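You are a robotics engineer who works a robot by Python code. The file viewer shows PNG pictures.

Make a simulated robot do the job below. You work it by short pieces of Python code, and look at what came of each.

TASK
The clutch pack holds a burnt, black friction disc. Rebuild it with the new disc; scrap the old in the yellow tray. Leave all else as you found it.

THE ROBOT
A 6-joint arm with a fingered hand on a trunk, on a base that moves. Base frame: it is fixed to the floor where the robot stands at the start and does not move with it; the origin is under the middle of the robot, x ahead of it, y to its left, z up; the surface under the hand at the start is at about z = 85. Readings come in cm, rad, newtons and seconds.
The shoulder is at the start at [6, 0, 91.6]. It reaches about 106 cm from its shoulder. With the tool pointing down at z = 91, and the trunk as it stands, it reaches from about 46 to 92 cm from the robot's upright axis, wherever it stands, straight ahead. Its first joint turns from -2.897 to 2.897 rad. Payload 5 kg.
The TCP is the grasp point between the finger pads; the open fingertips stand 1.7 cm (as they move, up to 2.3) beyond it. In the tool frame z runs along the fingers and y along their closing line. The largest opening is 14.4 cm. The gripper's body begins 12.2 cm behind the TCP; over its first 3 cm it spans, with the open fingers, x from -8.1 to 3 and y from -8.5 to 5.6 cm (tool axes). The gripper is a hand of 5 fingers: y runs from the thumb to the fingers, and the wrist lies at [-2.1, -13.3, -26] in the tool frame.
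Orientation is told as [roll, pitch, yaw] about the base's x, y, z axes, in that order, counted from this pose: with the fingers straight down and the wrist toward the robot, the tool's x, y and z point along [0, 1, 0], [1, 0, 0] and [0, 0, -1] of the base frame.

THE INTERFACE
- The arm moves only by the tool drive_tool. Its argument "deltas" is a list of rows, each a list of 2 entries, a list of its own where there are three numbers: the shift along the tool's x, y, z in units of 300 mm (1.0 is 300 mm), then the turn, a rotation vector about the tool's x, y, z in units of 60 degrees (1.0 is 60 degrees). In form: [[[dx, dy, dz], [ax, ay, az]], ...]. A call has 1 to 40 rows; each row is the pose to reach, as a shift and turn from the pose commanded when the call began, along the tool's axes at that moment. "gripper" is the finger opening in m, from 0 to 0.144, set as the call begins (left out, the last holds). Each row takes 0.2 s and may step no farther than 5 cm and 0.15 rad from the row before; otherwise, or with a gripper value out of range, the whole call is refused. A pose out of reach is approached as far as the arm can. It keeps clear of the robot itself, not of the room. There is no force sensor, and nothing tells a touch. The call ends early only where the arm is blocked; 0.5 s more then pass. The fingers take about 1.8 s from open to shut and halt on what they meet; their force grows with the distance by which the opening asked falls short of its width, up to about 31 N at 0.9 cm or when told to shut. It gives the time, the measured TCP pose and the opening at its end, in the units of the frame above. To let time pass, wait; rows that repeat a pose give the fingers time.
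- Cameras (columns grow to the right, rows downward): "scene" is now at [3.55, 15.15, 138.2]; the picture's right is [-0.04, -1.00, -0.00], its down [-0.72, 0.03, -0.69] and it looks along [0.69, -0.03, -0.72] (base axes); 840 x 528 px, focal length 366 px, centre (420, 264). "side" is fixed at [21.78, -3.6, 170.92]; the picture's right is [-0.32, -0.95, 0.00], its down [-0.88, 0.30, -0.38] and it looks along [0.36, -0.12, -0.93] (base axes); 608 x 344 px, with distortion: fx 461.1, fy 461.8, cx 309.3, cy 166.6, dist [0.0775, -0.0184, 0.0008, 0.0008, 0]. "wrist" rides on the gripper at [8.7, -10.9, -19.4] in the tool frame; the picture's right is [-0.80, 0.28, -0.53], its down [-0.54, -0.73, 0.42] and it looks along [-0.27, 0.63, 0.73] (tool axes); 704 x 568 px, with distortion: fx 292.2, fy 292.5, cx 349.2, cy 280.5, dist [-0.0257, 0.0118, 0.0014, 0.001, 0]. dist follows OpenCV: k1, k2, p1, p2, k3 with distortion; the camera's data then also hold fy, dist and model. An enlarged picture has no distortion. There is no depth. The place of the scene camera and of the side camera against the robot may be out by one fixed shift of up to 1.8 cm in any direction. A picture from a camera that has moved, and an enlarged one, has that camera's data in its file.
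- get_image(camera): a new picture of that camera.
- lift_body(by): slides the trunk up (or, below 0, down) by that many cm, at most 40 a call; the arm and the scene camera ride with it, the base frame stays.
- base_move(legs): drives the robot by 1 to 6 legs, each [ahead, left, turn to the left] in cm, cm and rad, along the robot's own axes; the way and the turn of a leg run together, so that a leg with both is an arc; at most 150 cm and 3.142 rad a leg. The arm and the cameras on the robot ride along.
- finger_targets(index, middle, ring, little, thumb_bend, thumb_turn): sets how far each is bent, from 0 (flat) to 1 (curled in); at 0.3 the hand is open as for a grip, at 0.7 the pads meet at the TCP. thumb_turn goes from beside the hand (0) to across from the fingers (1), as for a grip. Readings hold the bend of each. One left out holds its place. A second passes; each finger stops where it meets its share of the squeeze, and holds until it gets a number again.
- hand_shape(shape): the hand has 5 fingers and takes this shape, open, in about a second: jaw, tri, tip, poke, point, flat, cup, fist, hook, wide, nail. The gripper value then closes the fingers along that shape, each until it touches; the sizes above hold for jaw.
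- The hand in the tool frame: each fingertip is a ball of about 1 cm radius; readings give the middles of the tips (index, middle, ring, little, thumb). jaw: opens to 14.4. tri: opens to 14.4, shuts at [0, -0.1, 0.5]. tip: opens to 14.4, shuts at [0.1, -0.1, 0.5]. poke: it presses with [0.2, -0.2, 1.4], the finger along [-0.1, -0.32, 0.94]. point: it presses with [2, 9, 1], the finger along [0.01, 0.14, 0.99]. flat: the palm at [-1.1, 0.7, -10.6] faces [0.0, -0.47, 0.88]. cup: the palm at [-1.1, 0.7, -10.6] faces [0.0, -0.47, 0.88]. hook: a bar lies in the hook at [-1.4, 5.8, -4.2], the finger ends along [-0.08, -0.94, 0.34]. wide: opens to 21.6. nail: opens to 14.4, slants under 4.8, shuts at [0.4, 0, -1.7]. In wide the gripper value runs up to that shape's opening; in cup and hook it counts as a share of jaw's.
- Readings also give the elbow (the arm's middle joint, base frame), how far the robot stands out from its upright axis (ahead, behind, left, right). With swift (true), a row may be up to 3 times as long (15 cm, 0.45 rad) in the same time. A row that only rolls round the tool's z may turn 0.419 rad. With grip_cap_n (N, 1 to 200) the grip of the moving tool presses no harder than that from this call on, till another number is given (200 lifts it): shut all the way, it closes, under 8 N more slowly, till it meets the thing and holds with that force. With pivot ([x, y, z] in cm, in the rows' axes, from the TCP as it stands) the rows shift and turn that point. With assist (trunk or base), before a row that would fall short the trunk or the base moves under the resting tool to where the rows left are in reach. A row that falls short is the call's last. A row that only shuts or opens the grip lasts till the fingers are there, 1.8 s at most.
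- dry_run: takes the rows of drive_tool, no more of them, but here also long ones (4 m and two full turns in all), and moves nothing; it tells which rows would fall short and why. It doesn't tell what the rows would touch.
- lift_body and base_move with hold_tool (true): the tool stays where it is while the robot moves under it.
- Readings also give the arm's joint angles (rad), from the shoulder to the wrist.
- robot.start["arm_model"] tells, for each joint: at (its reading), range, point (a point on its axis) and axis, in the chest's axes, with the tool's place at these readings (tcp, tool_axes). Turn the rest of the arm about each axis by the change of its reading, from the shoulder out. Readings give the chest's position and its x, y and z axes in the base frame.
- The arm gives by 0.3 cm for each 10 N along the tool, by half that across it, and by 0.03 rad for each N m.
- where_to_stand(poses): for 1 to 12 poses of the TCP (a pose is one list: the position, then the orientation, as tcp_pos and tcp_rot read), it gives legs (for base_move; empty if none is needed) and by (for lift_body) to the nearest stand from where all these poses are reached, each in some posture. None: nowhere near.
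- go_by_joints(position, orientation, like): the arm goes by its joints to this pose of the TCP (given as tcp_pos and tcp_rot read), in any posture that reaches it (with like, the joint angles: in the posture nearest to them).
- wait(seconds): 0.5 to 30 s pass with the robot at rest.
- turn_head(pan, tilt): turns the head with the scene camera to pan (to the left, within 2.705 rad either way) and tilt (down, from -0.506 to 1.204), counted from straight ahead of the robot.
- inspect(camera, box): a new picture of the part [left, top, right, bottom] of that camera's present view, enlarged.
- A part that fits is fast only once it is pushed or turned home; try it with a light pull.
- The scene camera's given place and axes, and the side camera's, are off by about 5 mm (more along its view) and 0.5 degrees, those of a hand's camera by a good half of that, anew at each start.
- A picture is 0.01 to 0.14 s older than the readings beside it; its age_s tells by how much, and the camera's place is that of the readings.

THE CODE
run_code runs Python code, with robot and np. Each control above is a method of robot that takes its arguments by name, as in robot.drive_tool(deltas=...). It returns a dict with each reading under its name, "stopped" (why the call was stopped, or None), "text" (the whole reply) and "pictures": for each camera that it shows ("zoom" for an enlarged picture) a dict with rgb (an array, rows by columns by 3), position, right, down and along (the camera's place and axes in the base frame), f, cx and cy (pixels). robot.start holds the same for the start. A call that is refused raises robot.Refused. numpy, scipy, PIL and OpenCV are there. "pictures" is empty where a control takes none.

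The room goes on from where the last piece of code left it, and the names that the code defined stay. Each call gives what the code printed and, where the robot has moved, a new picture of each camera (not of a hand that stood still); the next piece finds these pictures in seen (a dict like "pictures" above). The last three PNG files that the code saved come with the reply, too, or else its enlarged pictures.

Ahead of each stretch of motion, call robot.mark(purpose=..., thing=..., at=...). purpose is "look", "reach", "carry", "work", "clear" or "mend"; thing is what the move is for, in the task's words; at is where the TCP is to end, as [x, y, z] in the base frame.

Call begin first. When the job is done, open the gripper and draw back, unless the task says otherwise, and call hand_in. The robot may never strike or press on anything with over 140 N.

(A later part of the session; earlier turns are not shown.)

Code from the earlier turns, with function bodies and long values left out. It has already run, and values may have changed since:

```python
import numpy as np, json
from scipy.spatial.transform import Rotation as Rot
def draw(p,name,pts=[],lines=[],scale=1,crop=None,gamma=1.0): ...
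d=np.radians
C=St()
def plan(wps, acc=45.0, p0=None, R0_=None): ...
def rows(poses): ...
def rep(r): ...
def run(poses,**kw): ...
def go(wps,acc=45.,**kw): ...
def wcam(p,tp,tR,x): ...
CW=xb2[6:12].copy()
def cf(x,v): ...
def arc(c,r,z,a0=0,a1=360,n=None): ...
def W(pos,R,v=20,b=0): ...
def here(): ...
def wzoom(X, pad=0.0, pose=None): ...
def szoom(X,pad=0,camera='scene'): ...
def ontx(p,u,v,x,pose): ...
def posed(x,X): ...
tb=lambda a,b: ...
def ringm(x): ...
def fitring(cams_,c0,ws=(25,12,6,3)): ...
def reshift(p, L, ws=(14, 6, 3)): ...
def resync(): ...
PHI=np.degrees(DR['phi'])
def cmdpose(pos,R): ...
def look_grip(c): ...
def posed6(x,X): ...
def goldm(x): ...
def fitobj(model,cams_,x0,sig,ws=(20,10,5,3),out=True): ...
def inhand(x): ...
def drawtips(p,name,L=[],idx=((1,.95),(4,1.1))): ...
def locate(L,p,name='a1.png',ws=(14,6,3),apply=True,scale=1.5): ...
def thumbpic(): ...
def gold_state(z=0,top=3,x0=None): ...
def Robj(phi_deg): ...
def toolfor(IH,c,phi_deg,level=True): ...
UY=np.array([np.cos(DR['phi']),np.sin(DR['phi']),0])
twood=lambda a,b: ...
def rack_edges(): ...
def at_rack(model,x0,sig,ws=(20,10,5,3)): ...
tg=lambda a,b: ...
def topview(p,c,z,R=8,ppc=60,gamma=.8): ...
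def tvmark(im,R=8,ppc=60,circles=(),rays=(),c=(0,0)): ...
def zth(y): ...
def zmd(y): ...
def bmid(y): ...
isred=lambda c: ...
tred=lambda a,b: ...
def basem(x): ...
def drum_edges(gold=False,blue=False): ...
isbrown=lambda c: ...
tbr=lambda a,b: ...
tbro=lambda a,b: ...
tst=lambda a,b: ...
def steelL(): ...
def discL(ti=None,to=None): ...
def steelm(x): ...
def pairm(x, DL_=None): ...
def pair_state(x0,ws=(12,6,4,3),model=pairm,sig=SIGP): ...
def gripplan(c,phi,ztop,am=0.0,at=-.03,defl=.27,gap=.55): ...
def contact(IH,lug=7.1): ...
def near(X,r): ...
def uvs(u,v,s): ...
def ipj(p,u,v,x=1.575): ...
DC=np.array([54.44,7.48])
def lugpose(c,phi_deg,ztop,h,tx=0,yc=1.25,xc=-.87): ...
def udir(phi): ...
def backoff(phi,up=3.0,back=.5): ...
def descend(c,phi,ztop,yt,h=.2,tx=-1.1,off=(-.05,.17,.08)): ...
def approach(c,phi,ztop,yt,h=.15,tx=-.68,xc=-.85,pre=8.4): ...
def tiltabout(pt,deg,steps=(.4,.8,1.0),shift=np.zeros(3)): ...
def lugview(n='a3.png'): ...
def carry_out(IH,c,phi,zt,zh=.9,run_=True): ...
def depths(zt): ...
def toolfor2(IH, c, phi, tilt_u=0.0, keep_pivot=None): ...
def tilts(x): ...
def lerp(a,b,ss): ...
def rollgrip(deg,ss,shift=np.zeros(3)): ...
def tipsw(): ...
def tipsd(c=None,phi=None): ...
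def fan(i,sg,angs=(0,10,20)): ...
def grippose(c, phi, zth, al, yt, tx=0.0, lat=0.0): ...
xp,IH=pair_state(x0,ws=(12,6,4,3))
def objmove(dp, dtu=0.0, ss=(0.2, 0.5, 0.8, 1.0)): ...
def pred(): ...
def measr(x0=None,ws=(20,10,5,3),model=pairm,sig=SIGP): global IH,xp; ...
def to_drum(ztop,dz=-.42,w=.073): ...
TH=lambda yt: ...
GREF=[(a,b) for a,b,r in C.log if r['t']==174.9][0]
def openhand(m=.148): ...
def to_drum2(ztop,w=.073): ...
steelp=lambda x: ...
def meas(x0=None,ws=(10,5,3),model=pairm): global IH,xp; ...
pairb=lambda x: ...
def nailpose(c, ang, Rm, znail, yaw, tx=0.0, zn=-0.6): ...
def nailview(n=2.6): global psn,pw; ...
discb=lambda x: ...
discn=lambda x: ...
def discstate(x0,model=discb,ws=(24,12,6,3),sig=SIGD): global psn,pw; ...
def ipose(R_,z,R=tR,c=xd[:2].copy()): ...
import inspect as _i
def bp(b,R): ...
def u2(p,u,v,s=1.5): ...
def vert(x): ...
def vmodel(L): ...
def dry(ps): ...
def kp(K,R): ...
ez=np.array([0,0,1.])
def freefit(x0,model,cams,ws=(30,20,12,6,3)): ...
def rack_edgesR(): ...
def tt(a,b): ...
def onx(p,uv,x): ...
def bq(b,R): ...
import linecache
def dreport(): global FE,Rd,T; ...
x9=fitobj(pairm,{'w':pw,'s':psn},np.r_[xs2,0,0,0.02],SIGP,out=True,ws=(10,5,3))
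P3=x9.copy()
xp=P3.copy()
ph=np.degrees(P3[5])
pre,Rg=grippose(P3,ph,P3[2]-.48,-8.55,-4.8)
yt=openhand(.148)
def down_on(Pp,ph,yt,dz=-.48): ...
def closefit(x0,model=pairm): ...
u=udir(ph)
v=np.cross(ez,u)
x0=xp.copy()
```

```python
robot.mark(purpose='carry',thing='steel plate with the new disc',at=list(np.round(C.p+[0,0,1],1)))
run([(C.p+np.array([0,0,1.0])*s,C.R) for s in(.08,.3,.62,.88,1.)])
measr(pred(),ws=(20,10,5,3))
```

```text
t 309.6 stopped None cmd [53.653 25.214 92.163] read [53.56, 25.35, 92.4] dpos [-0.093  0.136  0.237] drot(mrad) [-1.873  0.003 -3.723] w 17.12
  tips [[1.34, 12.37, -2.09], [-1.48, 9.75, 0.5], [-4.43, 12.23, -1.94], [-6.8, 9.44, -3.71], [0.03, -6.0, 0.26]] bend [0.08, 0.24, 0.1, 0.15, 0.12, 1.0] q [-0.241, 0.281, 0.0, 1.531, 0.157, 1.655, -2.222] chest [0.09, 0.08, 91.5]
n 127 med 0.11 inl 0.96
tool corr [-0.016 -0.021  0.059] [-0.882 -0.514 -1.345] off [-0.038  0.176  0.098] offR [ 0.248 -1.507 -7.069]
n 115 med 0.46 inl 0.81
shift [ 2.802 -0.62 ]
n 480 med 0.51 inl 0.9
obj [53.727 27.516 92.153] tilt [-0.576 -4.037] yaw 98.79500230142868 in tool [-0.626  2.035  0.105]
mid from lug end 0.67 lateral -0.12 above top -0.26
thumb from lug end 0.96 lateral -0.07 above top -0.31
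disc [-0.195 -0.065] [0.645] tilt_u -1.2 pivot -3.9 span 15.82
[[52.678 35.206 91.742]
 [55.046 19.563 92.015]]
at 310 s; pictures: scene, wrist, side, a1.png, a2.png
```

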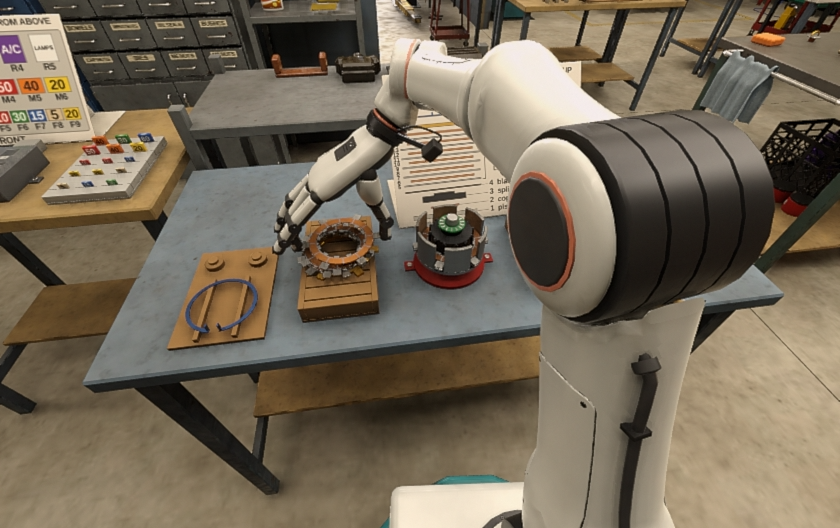

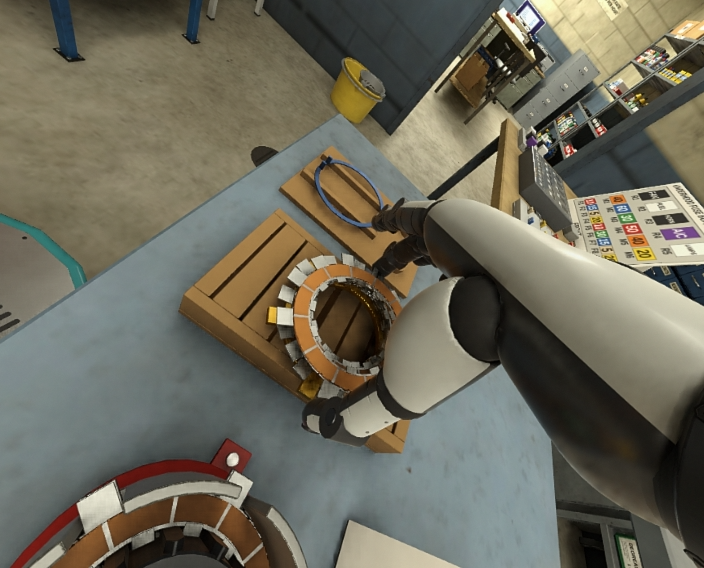

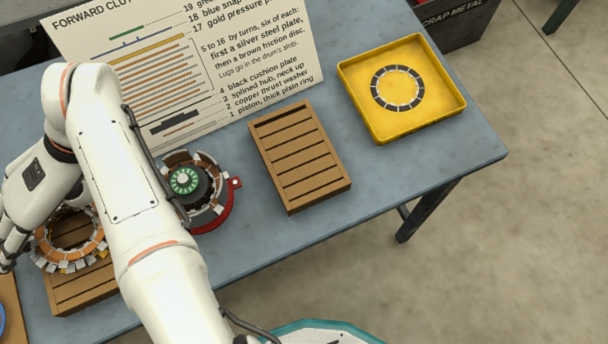

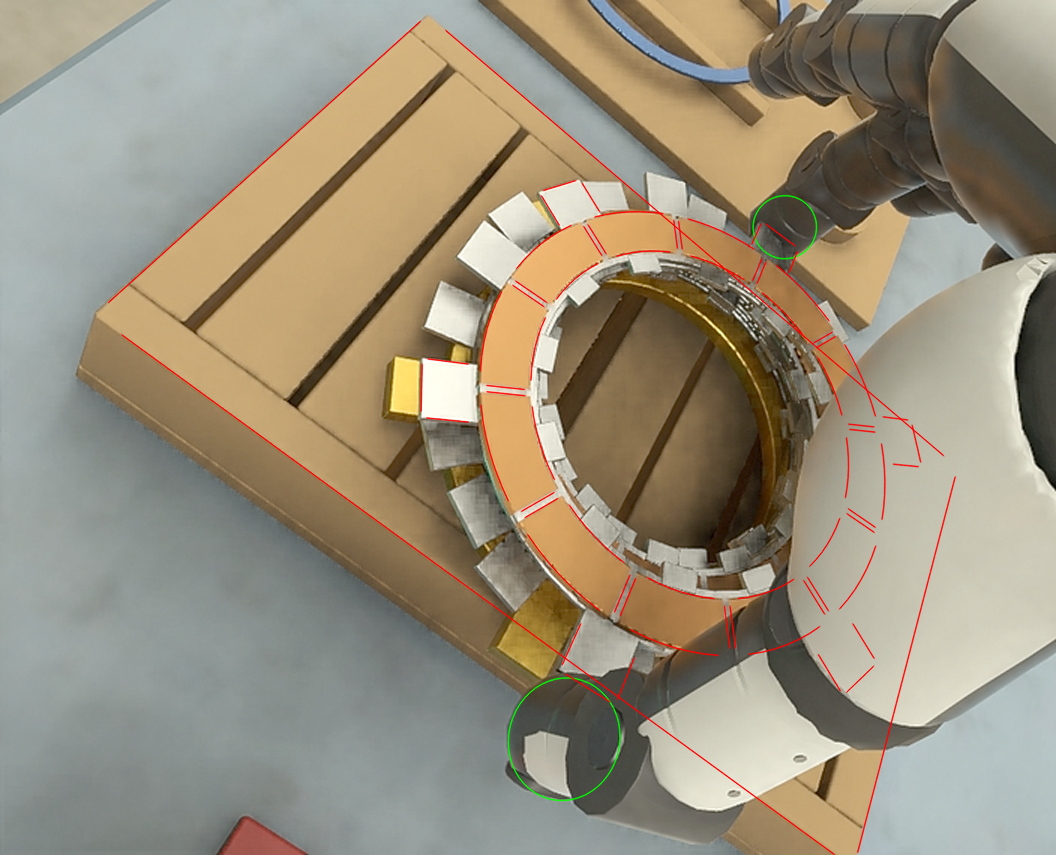

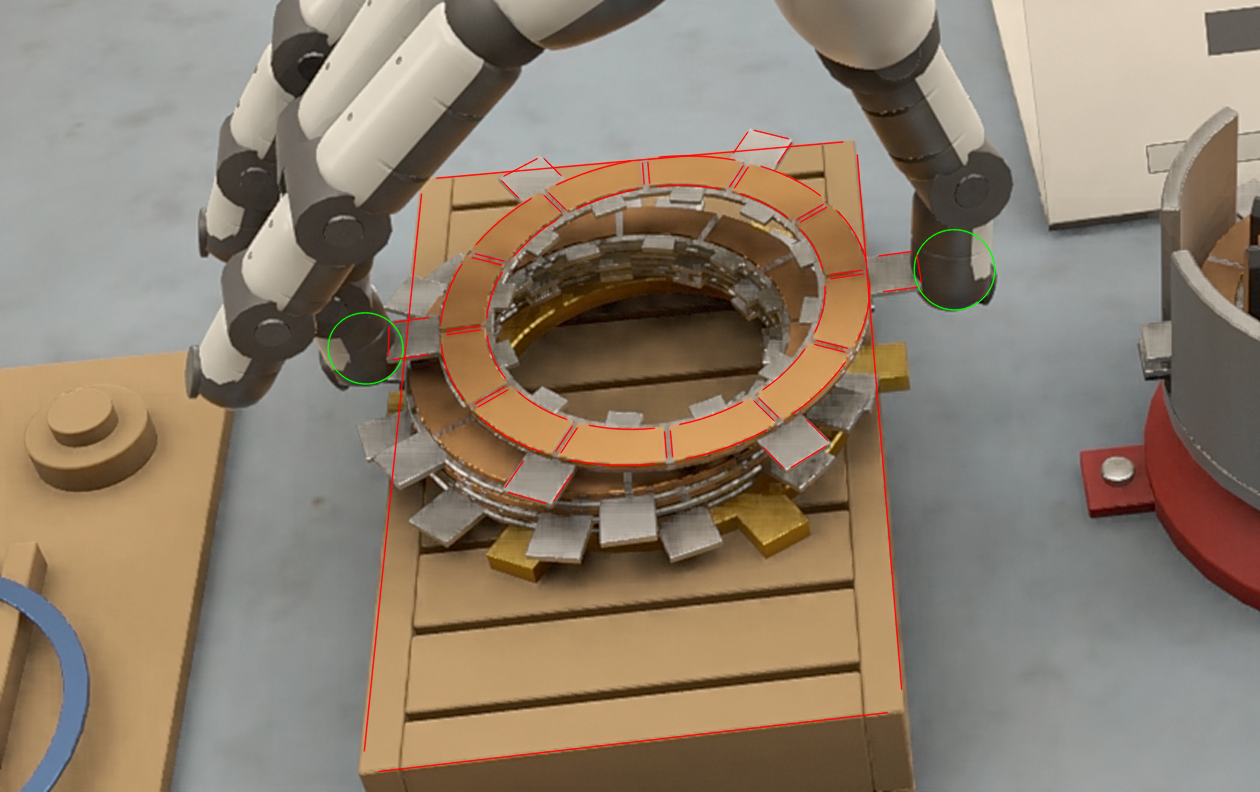

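```python
rep(robot.wait(seconds=1.0))
measr(xp.copy(),ws=(14,8,5,3))
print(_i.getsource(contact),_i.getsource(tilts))
```

```text
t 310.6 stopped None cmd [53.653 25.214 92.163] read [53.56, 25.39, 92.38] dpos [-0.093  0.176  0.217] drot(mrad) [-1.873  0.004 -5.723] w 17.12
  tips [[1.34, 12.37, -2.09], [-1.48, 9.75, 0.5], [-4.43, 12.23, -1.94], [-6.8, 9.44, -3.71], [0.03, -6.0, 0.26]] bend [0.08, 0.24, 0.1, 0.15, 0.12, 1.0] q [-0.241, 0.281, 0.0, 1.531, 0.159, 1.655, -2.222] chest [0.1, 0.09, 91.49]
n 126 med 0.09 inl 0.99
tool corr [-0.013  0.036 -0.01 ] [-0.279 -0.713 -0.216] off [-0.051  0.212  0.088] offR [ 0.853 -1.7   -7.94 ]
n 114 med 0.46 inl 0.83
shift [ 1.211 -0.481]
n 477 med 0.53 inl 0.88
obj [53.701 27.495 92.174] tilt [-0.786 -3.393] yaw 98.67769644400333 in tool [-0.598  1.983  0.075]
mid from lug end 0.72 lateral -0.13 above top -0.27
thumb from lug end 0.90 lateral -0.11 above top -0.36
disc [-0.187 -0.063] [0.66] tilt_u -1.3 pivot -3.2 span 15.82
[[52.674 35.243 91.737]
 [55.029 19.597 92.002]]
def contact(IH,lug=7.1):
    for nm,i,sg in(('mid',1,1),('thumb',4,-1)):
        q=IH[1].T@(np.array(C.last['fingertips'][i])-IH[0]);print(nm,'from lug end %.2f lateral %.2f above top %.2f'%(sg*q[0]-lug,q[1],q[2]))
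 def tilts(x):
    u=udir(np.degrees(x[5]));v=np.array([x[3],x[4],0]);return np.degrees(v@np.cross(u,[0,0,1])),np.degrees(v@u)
at 311 s; pictures: scene, wrist, side, a1.png, a2.png
```

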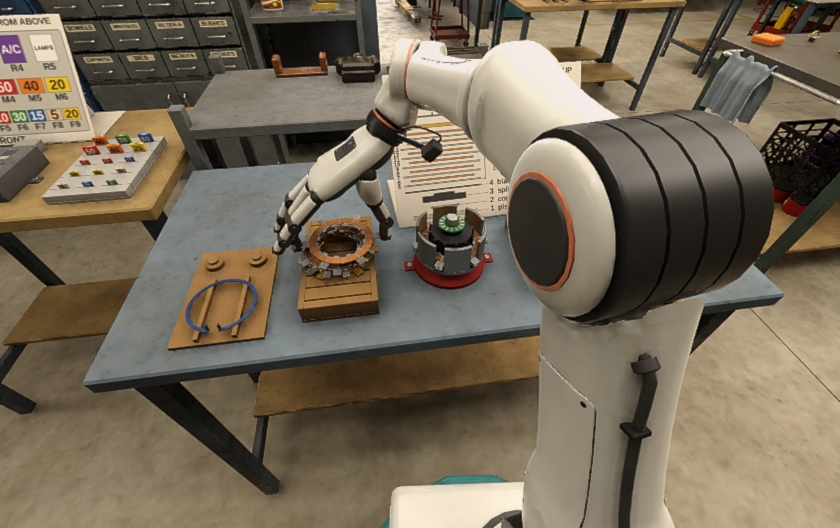

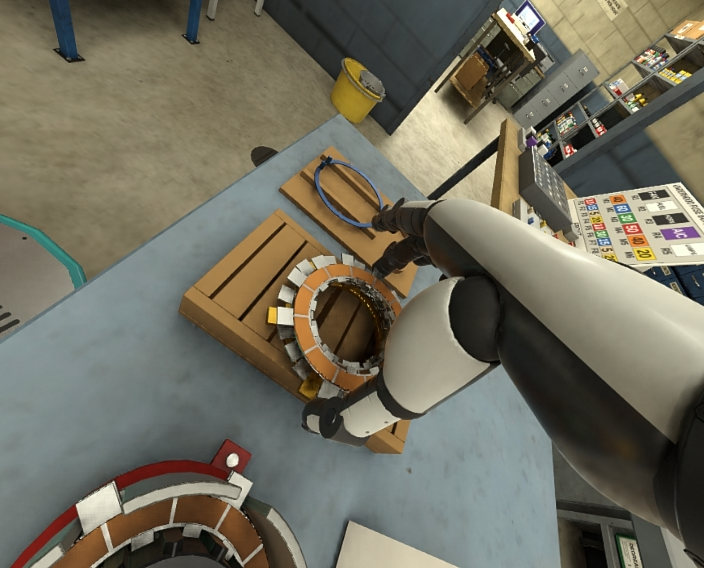

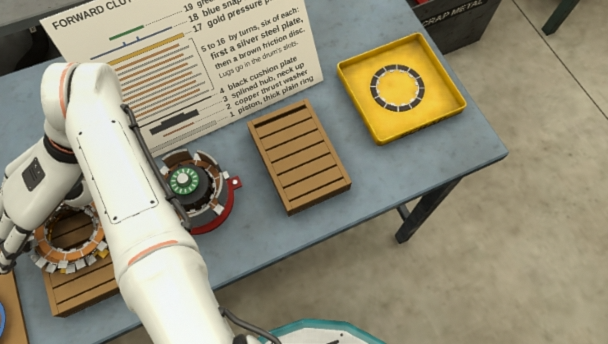

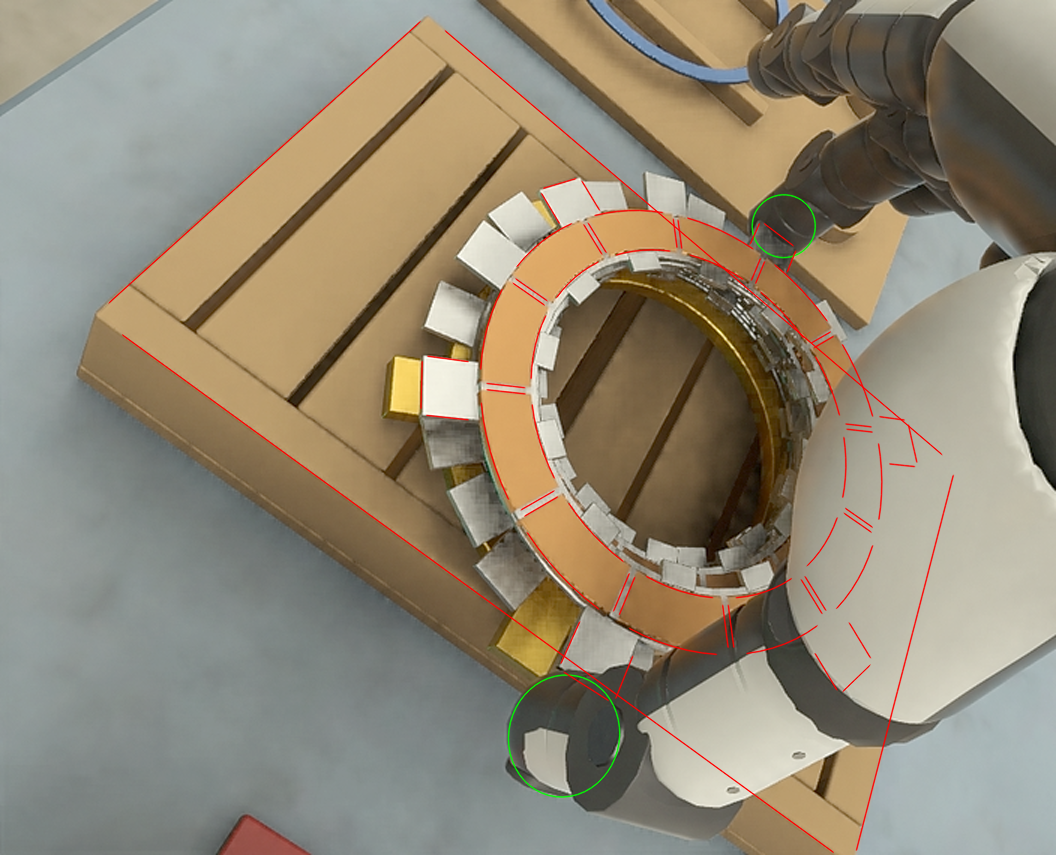

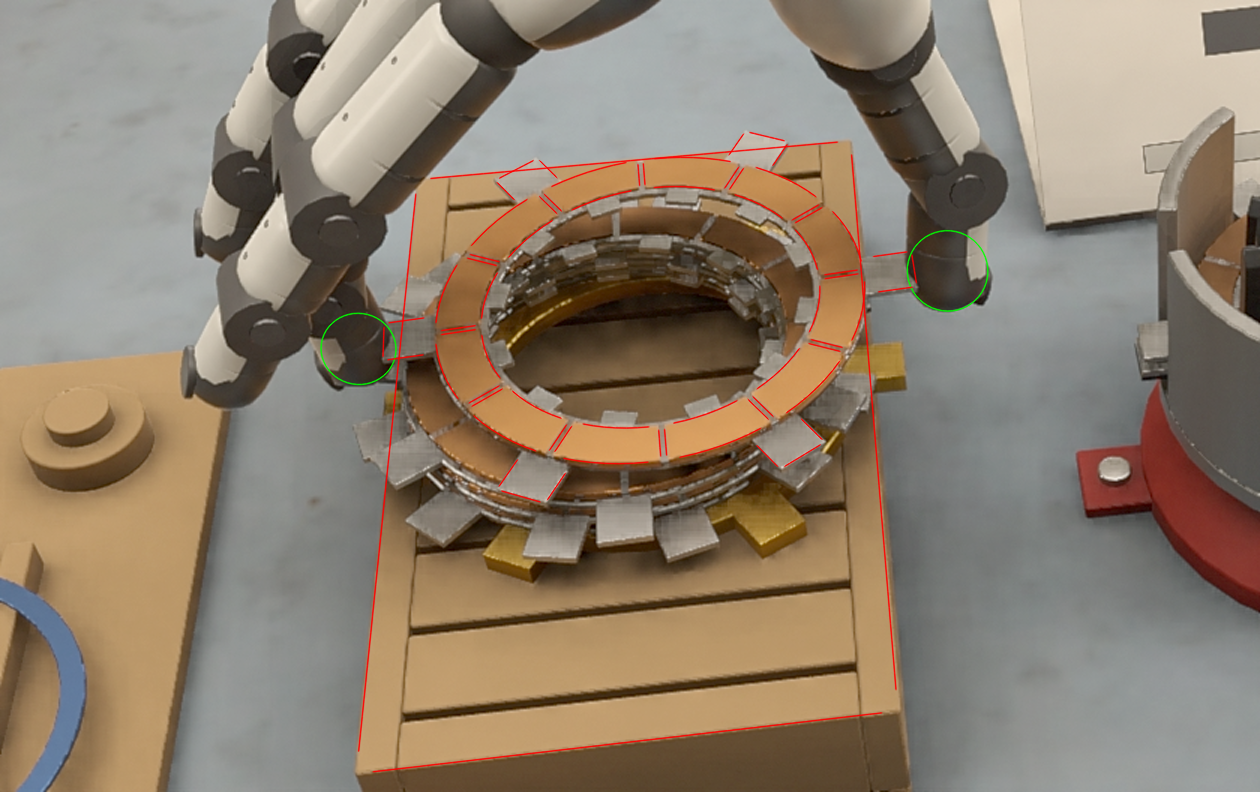

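```python
def carry_in(IH,zh=95.4,dxy=(0,0),lev=.6,zc=98.5):
    tp,tR=here();c0=tp+tR@IH[0]
    # level only part of the pivot, which partly settles by itself
    Rfull=Robj(PHI)@IH[1].T
    yaw=np.arctan2((tR@IH[1])[1,0],(tR@IH[1])[0,0]);Rkeep=Rot.from_rotvec([0,0,d(PHI)-yaw]).as_matrix()@tR
    rv=Rot.from_matrix(Rfull@Rkeep.T).as_rotvec();rv=rv-(1-lev)*(rv@UY)*UY
    R=Rot.from_rotvec(rv).as_matrix()@Rkeep
    c=np.r_[DC[0]+dxy[0],DC[1]+dxy[1]]
    C.offn=np.array([0,.17,0.03])
    wp=[W(np.r_[c0[:2],zc]-tR@IH[0],tR,10,3.0),(np.r_[c,zc+.1]-R@IH[0]-C.offn,C.offR.T@R,16,1.2),(np.r_[c,zh]-R@IH[0]-C.offn,C.offR.T@R,7,0)]
    ps=plan(wp,25);tt=robot.dry_run(deltas=rows(ps))['text'];print(len(ps),tt[:30]);assert tt.startswith('every row')
    return ps
def ddisc(): print('disc rel drum',(xp[:2]+xp[6:8]-DC[:2]),'steel rel drum',xp[:2]-DC[:2],'z %.2f'%xp[2],'yaw steel %.1f disc %.1f'%(np.degrees(xp[5])-PHI,np.degrees(xp[5]+xp[8:9].sum())-PHI))
ps=carry_in(IH,dxy=(.08,.03))
robot.mark(purpose='carry',thing='steel plate with the new disc',at=list(np.round(ps[-1][0],1)))
run(ps);C.off=C.offn.copy()
meas(pred(),ws=(20,10,5,3));ddisc()
```

```text
14 every row is in reach
fingerti
t 313.8 stopped None cmd [54.35   5.275 95.415] read [54.22, 5.48, 95.53] dpos [-0.13   0.205  0.115] drot(mrad) [-1.236 -0.434  1.92 ] w 17.12
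  tips [[1.34, 12.37, -2.09], [-1.48, 9.75, 0.5], [-4.43, 12.23, -1.94], [-6.8, 9.44, -3.71], [0.03, -6.0, 0.26]] bend [0.08, 0.24, 0.1, 0.15, 0.12, 1.0] q [0.14, 0.278, 0.0, 1.468, -0.08, 2.054, -2.635] chest [0.13, 0.03, 91.63]
n 210 med 0.32 inl 0.91
tool corr [ 0.041 -0.095  0.038] [ 3.181  1.954 -0.025] off [0.041 0.075 0.068] offR [ 4.944  0.518 -0.11 ]
n 65 med 0.26 inl 0.94
shift [ 3.217 -0.609]
n 522 med 0.41 inl 0.93
obj [54.573  7.572 95.279] tilt [ 0.864 -2.238] yaw 97.25061757414078 in tool [-0.665  2.125  0.244]
disc offset [-0.191 -0.058] dyaw 0.6531577627966175
mid along 7.75 lateral(+front) -0.18 z 95.21
thumb along -8.07 lateral(+front) -0.27 z 95.05
mid from lug end 0.57 lateral -0.11 above top -0.15
thumb from lug end 1.05 lateral -0.04 above top -0.14
plate along 0.08 lateral(+front) -0.14 tilt_u 0.6 pivot -2.3 span 15.82
disc rel drum [-0.058  0.035] steel rel drum [0.133 0.092] z 95.28 yaw steel 0.6 disc 1.2
at 314 s; pictures: scene, wrist, side, a1.png, a2.png
```

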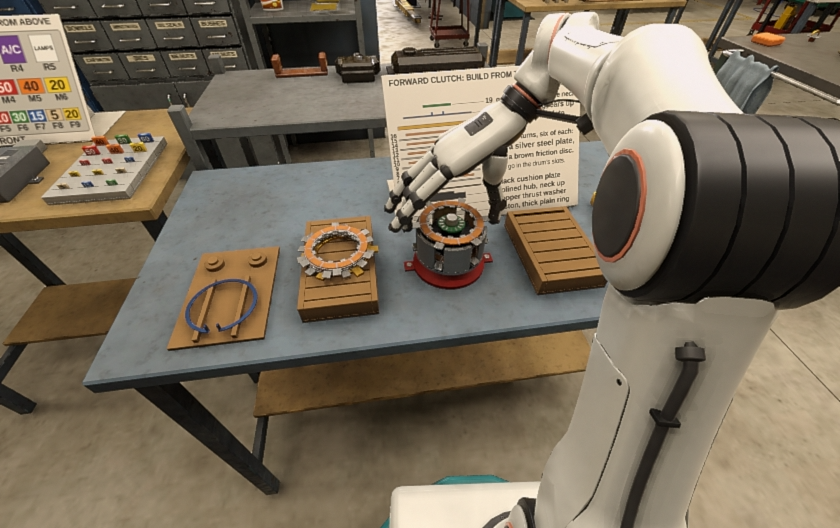

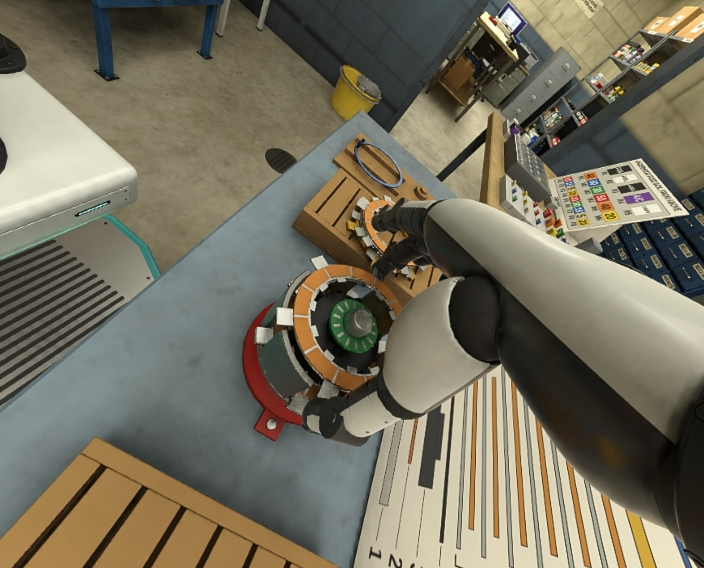

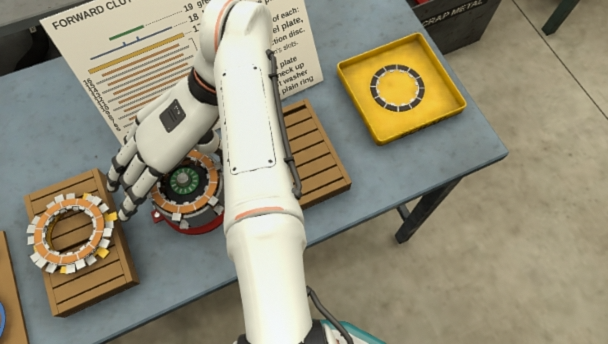

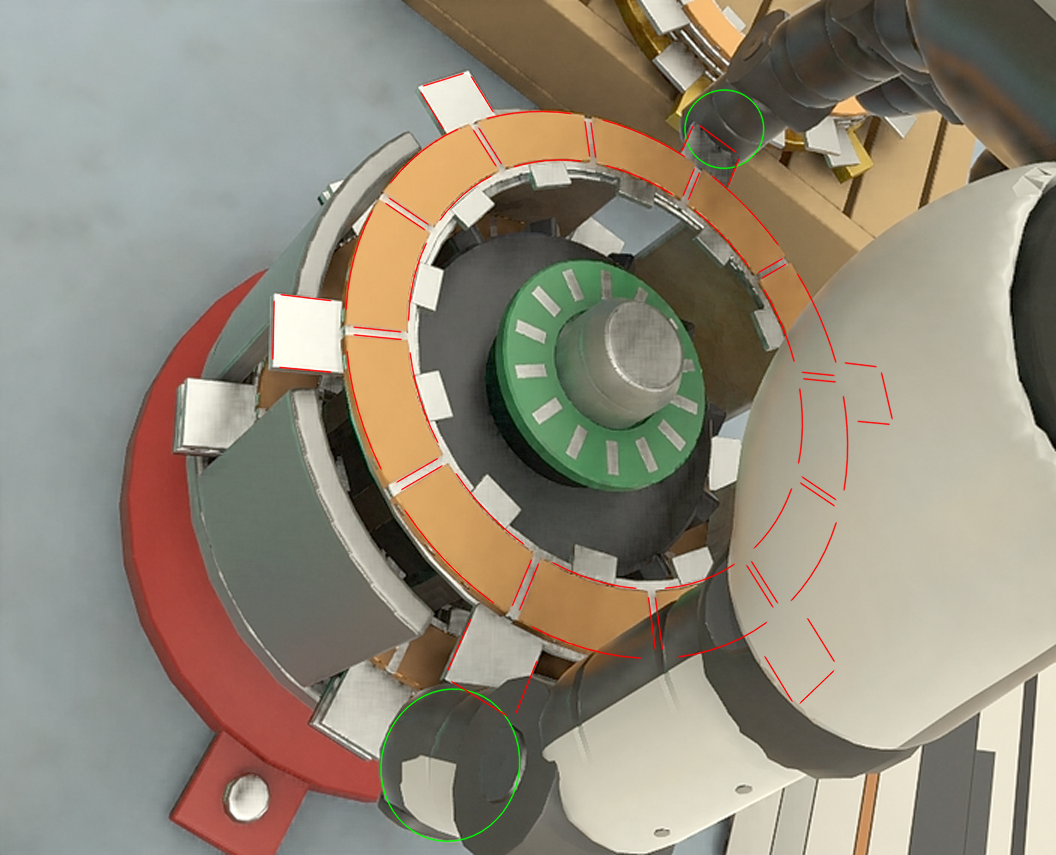

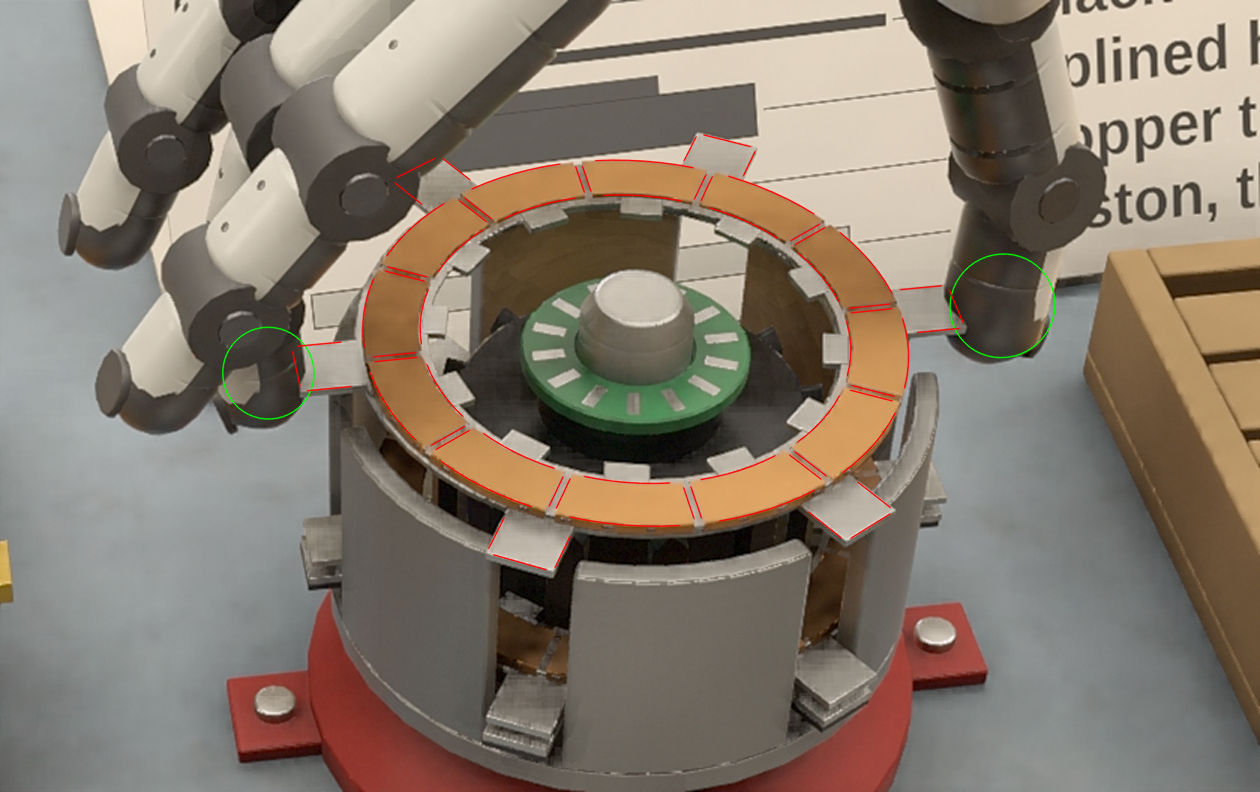

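```python
robot.mark(purpose='carry',thing='steel plate with the new disc',at=list(np.round(C.p-[0,0,3.8],1)))
run([(C.p+np.array([-.08,-.08,0])*min(1,2.5*s)+np.array([0,0,-1.45])*s,C.R) for s in(.12,.35,.62,.86,1.)])
meas(pred(),ws=(14,8,5,3));ddisc()
```

```text
t 316.0 stopped None cmd [54.27   5.195 93.965] read [54.26, 5.33, 94.11] dpos [-0.01   0.135  0.145] drot(mrad) [-2.754 -2.821  2.877] w 17.13
  tips [[1.55, 12.39, -2.12], [-1.49, 9.71, 0.47], [-4.43, 12.23, -1.94], [-6.8, 9.44, -3.71], [0.03, -6.0, 0.26]] bend [0.08, 0.24, 0.1, 0.15, 0.12, 1.0] q [0.141, 0.276, 0.0, 1.506, -0.058, 2.009, -2.634] chest [0.13, 0.03, 91.63]
n 177 med 0.31 inl 0.89
tool corr [-0.073  0.087 -0.105] [ 0.694  4.812 -0.017] off [-0.032  0.161 -0.037] offR [0.937 0.99  0.852]
n 70 med 0.39 inl 0.93
shift [ 3.714 -1.193]
n 474 med 0.48 inl 0.88
obj [54.416  7.508 93.796] tilt [ 0.556 -2.709] yaw 97.07896966123245 in tool [-0.645  2.059  0.162]
disc offset [-0.192 -0.05 ] dyaw 0.7719370818353297
mid along 7.73 lateral(+front) -0.03 z 93.65
thumb along -8.05 lateral(+front) -0.12 z 93.52
mid from lug end 0.60 lateral -0.10 above top -0.18
thumb from lug end 0.98 lateral -0.07 above top -0.25
plate along 0.03 lateral(+front) 0.02 tilt_u 0.2 pivot -2.8 span 15.78
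disc rel drum [-0.216 -0.022] steel rel drum [-0.024  0.028] z 93.80 yaw steel 0.4 disc 1.2
at 316 s; pictures: scene, wrist, side, a1.png, a2.png
```

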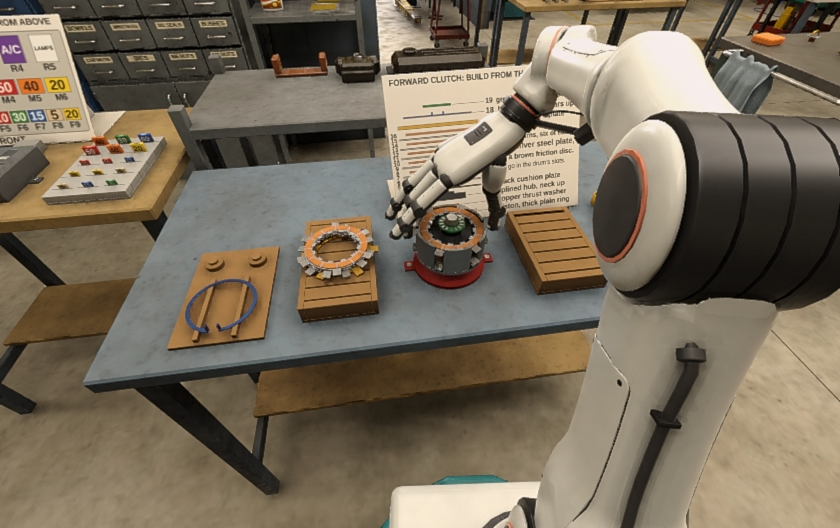

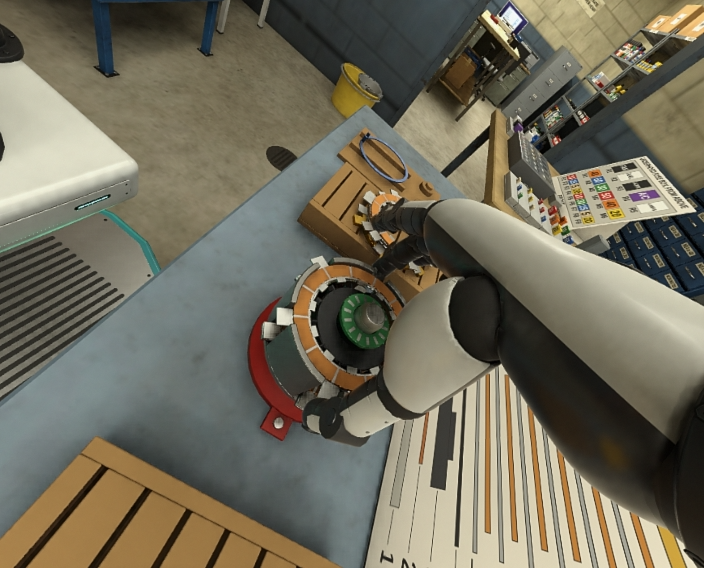

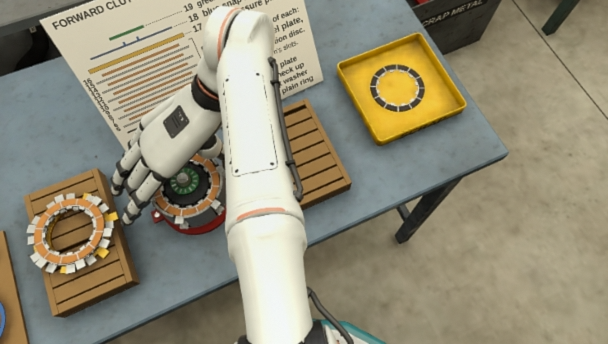

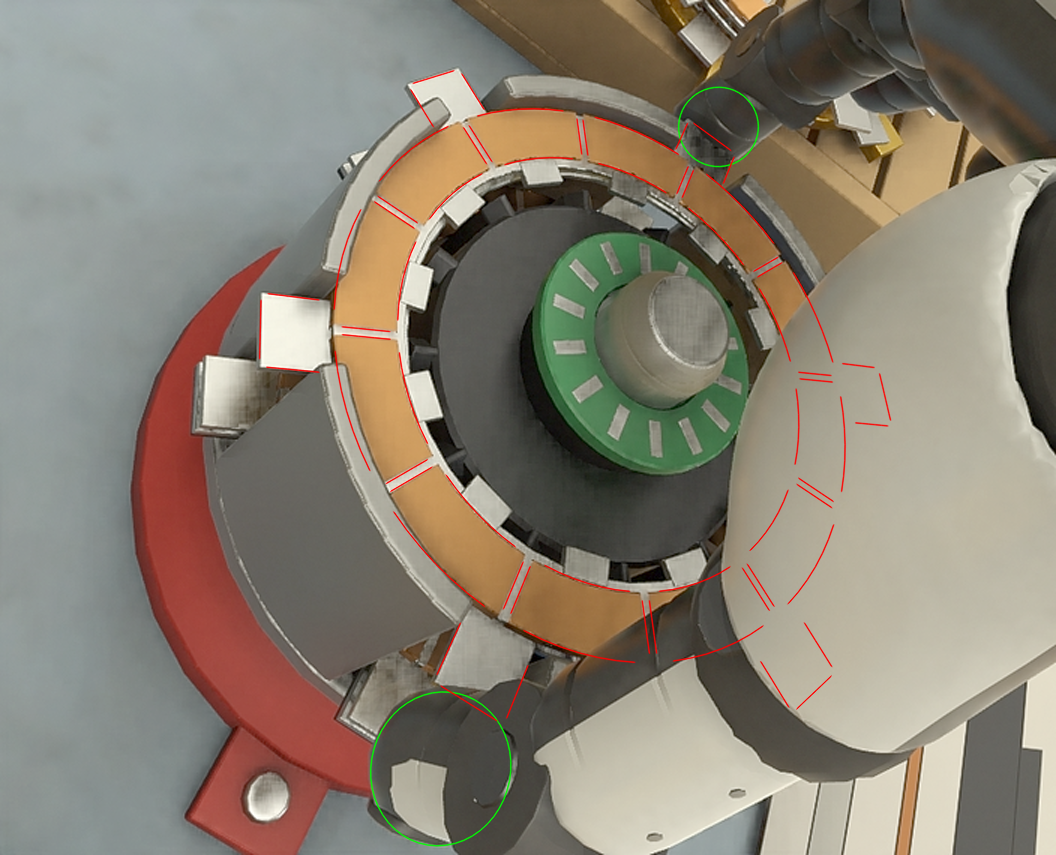

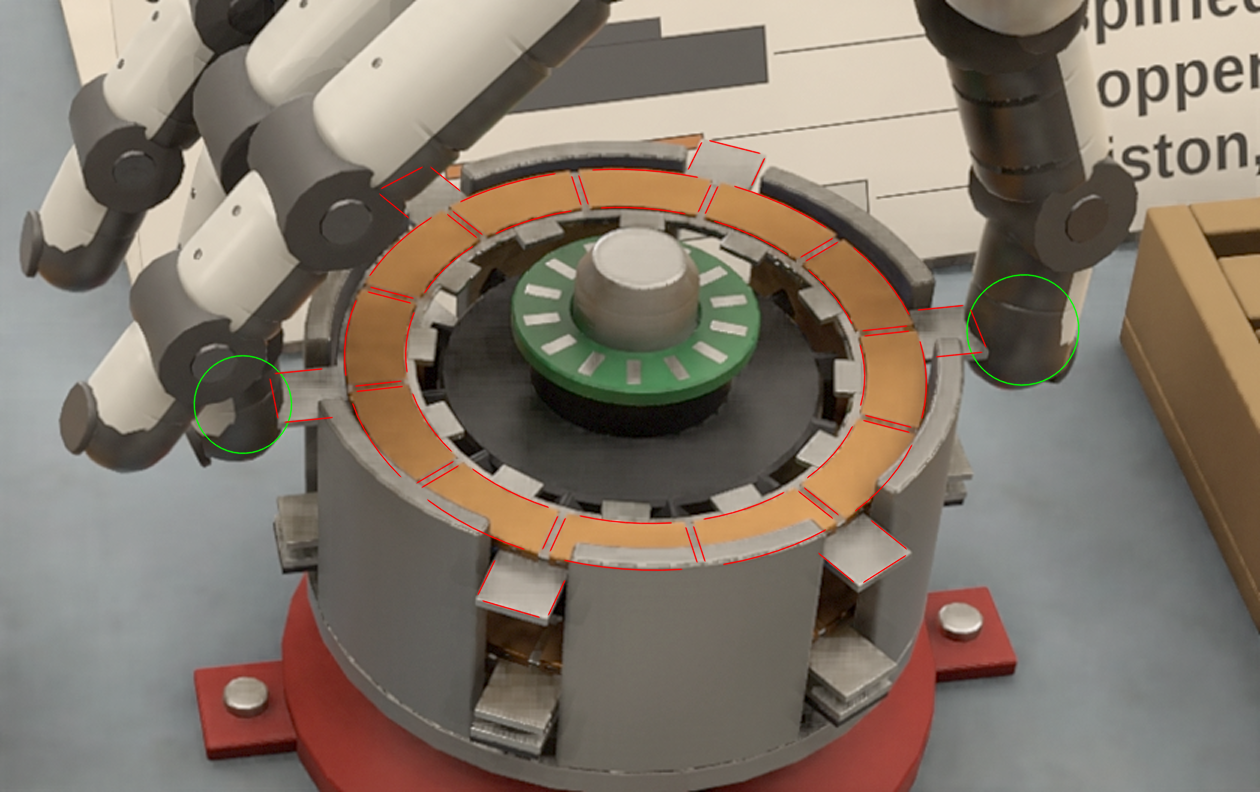

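```python
run([(C.p+np.array([.12,0,0])*t+np.array([0,0,-1.1])*s,C.R) for s,t in((.02,1),(.2,1),(.45,1),(.75,1),(1.,1))])
meas(pred(),ws=(14,8,5,3));ddisc()
```

```text
t 317.4 stopped None cmd [54.39   5.195 92.865] read [54.15, 5.4, 92.79] dpos [-0.24   0.205 -0.075] drot(mrad) [-2.754 -2.821  2.877] w 17.12
  tips [[1.35, 12.36, -2.08], [-1.49, 9.71, 0.47], [-4.43, 12.23, -1.94], [-6.8, 9.44, -3.71], [0.03, -6.0, 0.26]] bend [0.08, 0.24, 0.1, 0.15, 0.12, 1.0] q [0.141, 0.284, 0.0, 1.524, -0.042, 1.979, -2.63] chest [0.13, 0.03, 91.62]
n 174 med 0.35 inl 0.88
tool corr [ 0.001 -0.014 -0.097] [0.825 6.646 0.033] off [-0.031  0.147 -0.134] offR [1.07  2.824 0.902]
n 55 med 0.35 inl 0.91
shift [ 4.159 -1.358]
n 392 med 0.42 inl 0.9
obj [54.5    7.5   92.606] tilt [ 0.631 -3.911] yaw 96.94573630766237 in tool [-0.611  2.073  0.156]
disc offset [-0.144 -0.026] dyaw 0.3534385062800606
mid along 7.70 lateral(+front) -0.15 z 92.45
thumb along -8.08 lateral(+front) -0.24 z 92.32
mid from lug end 0.59 lateral -0.11 above top -0.18
thumb from lug end 0.99 lateral -0.12 above top -0.27
plate along 0.01 lateral(+front) -0.06 tilt_u 0.2 pivot -4.0 span 15.78
disc rel drum [-0.085 -0.006] steel rel drum [0.06 0.02] z 92.61 yaw steel 0.3 disc 0.6
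at 317 s; pictures: scene, wrist, side, a1.png, a2.png
```

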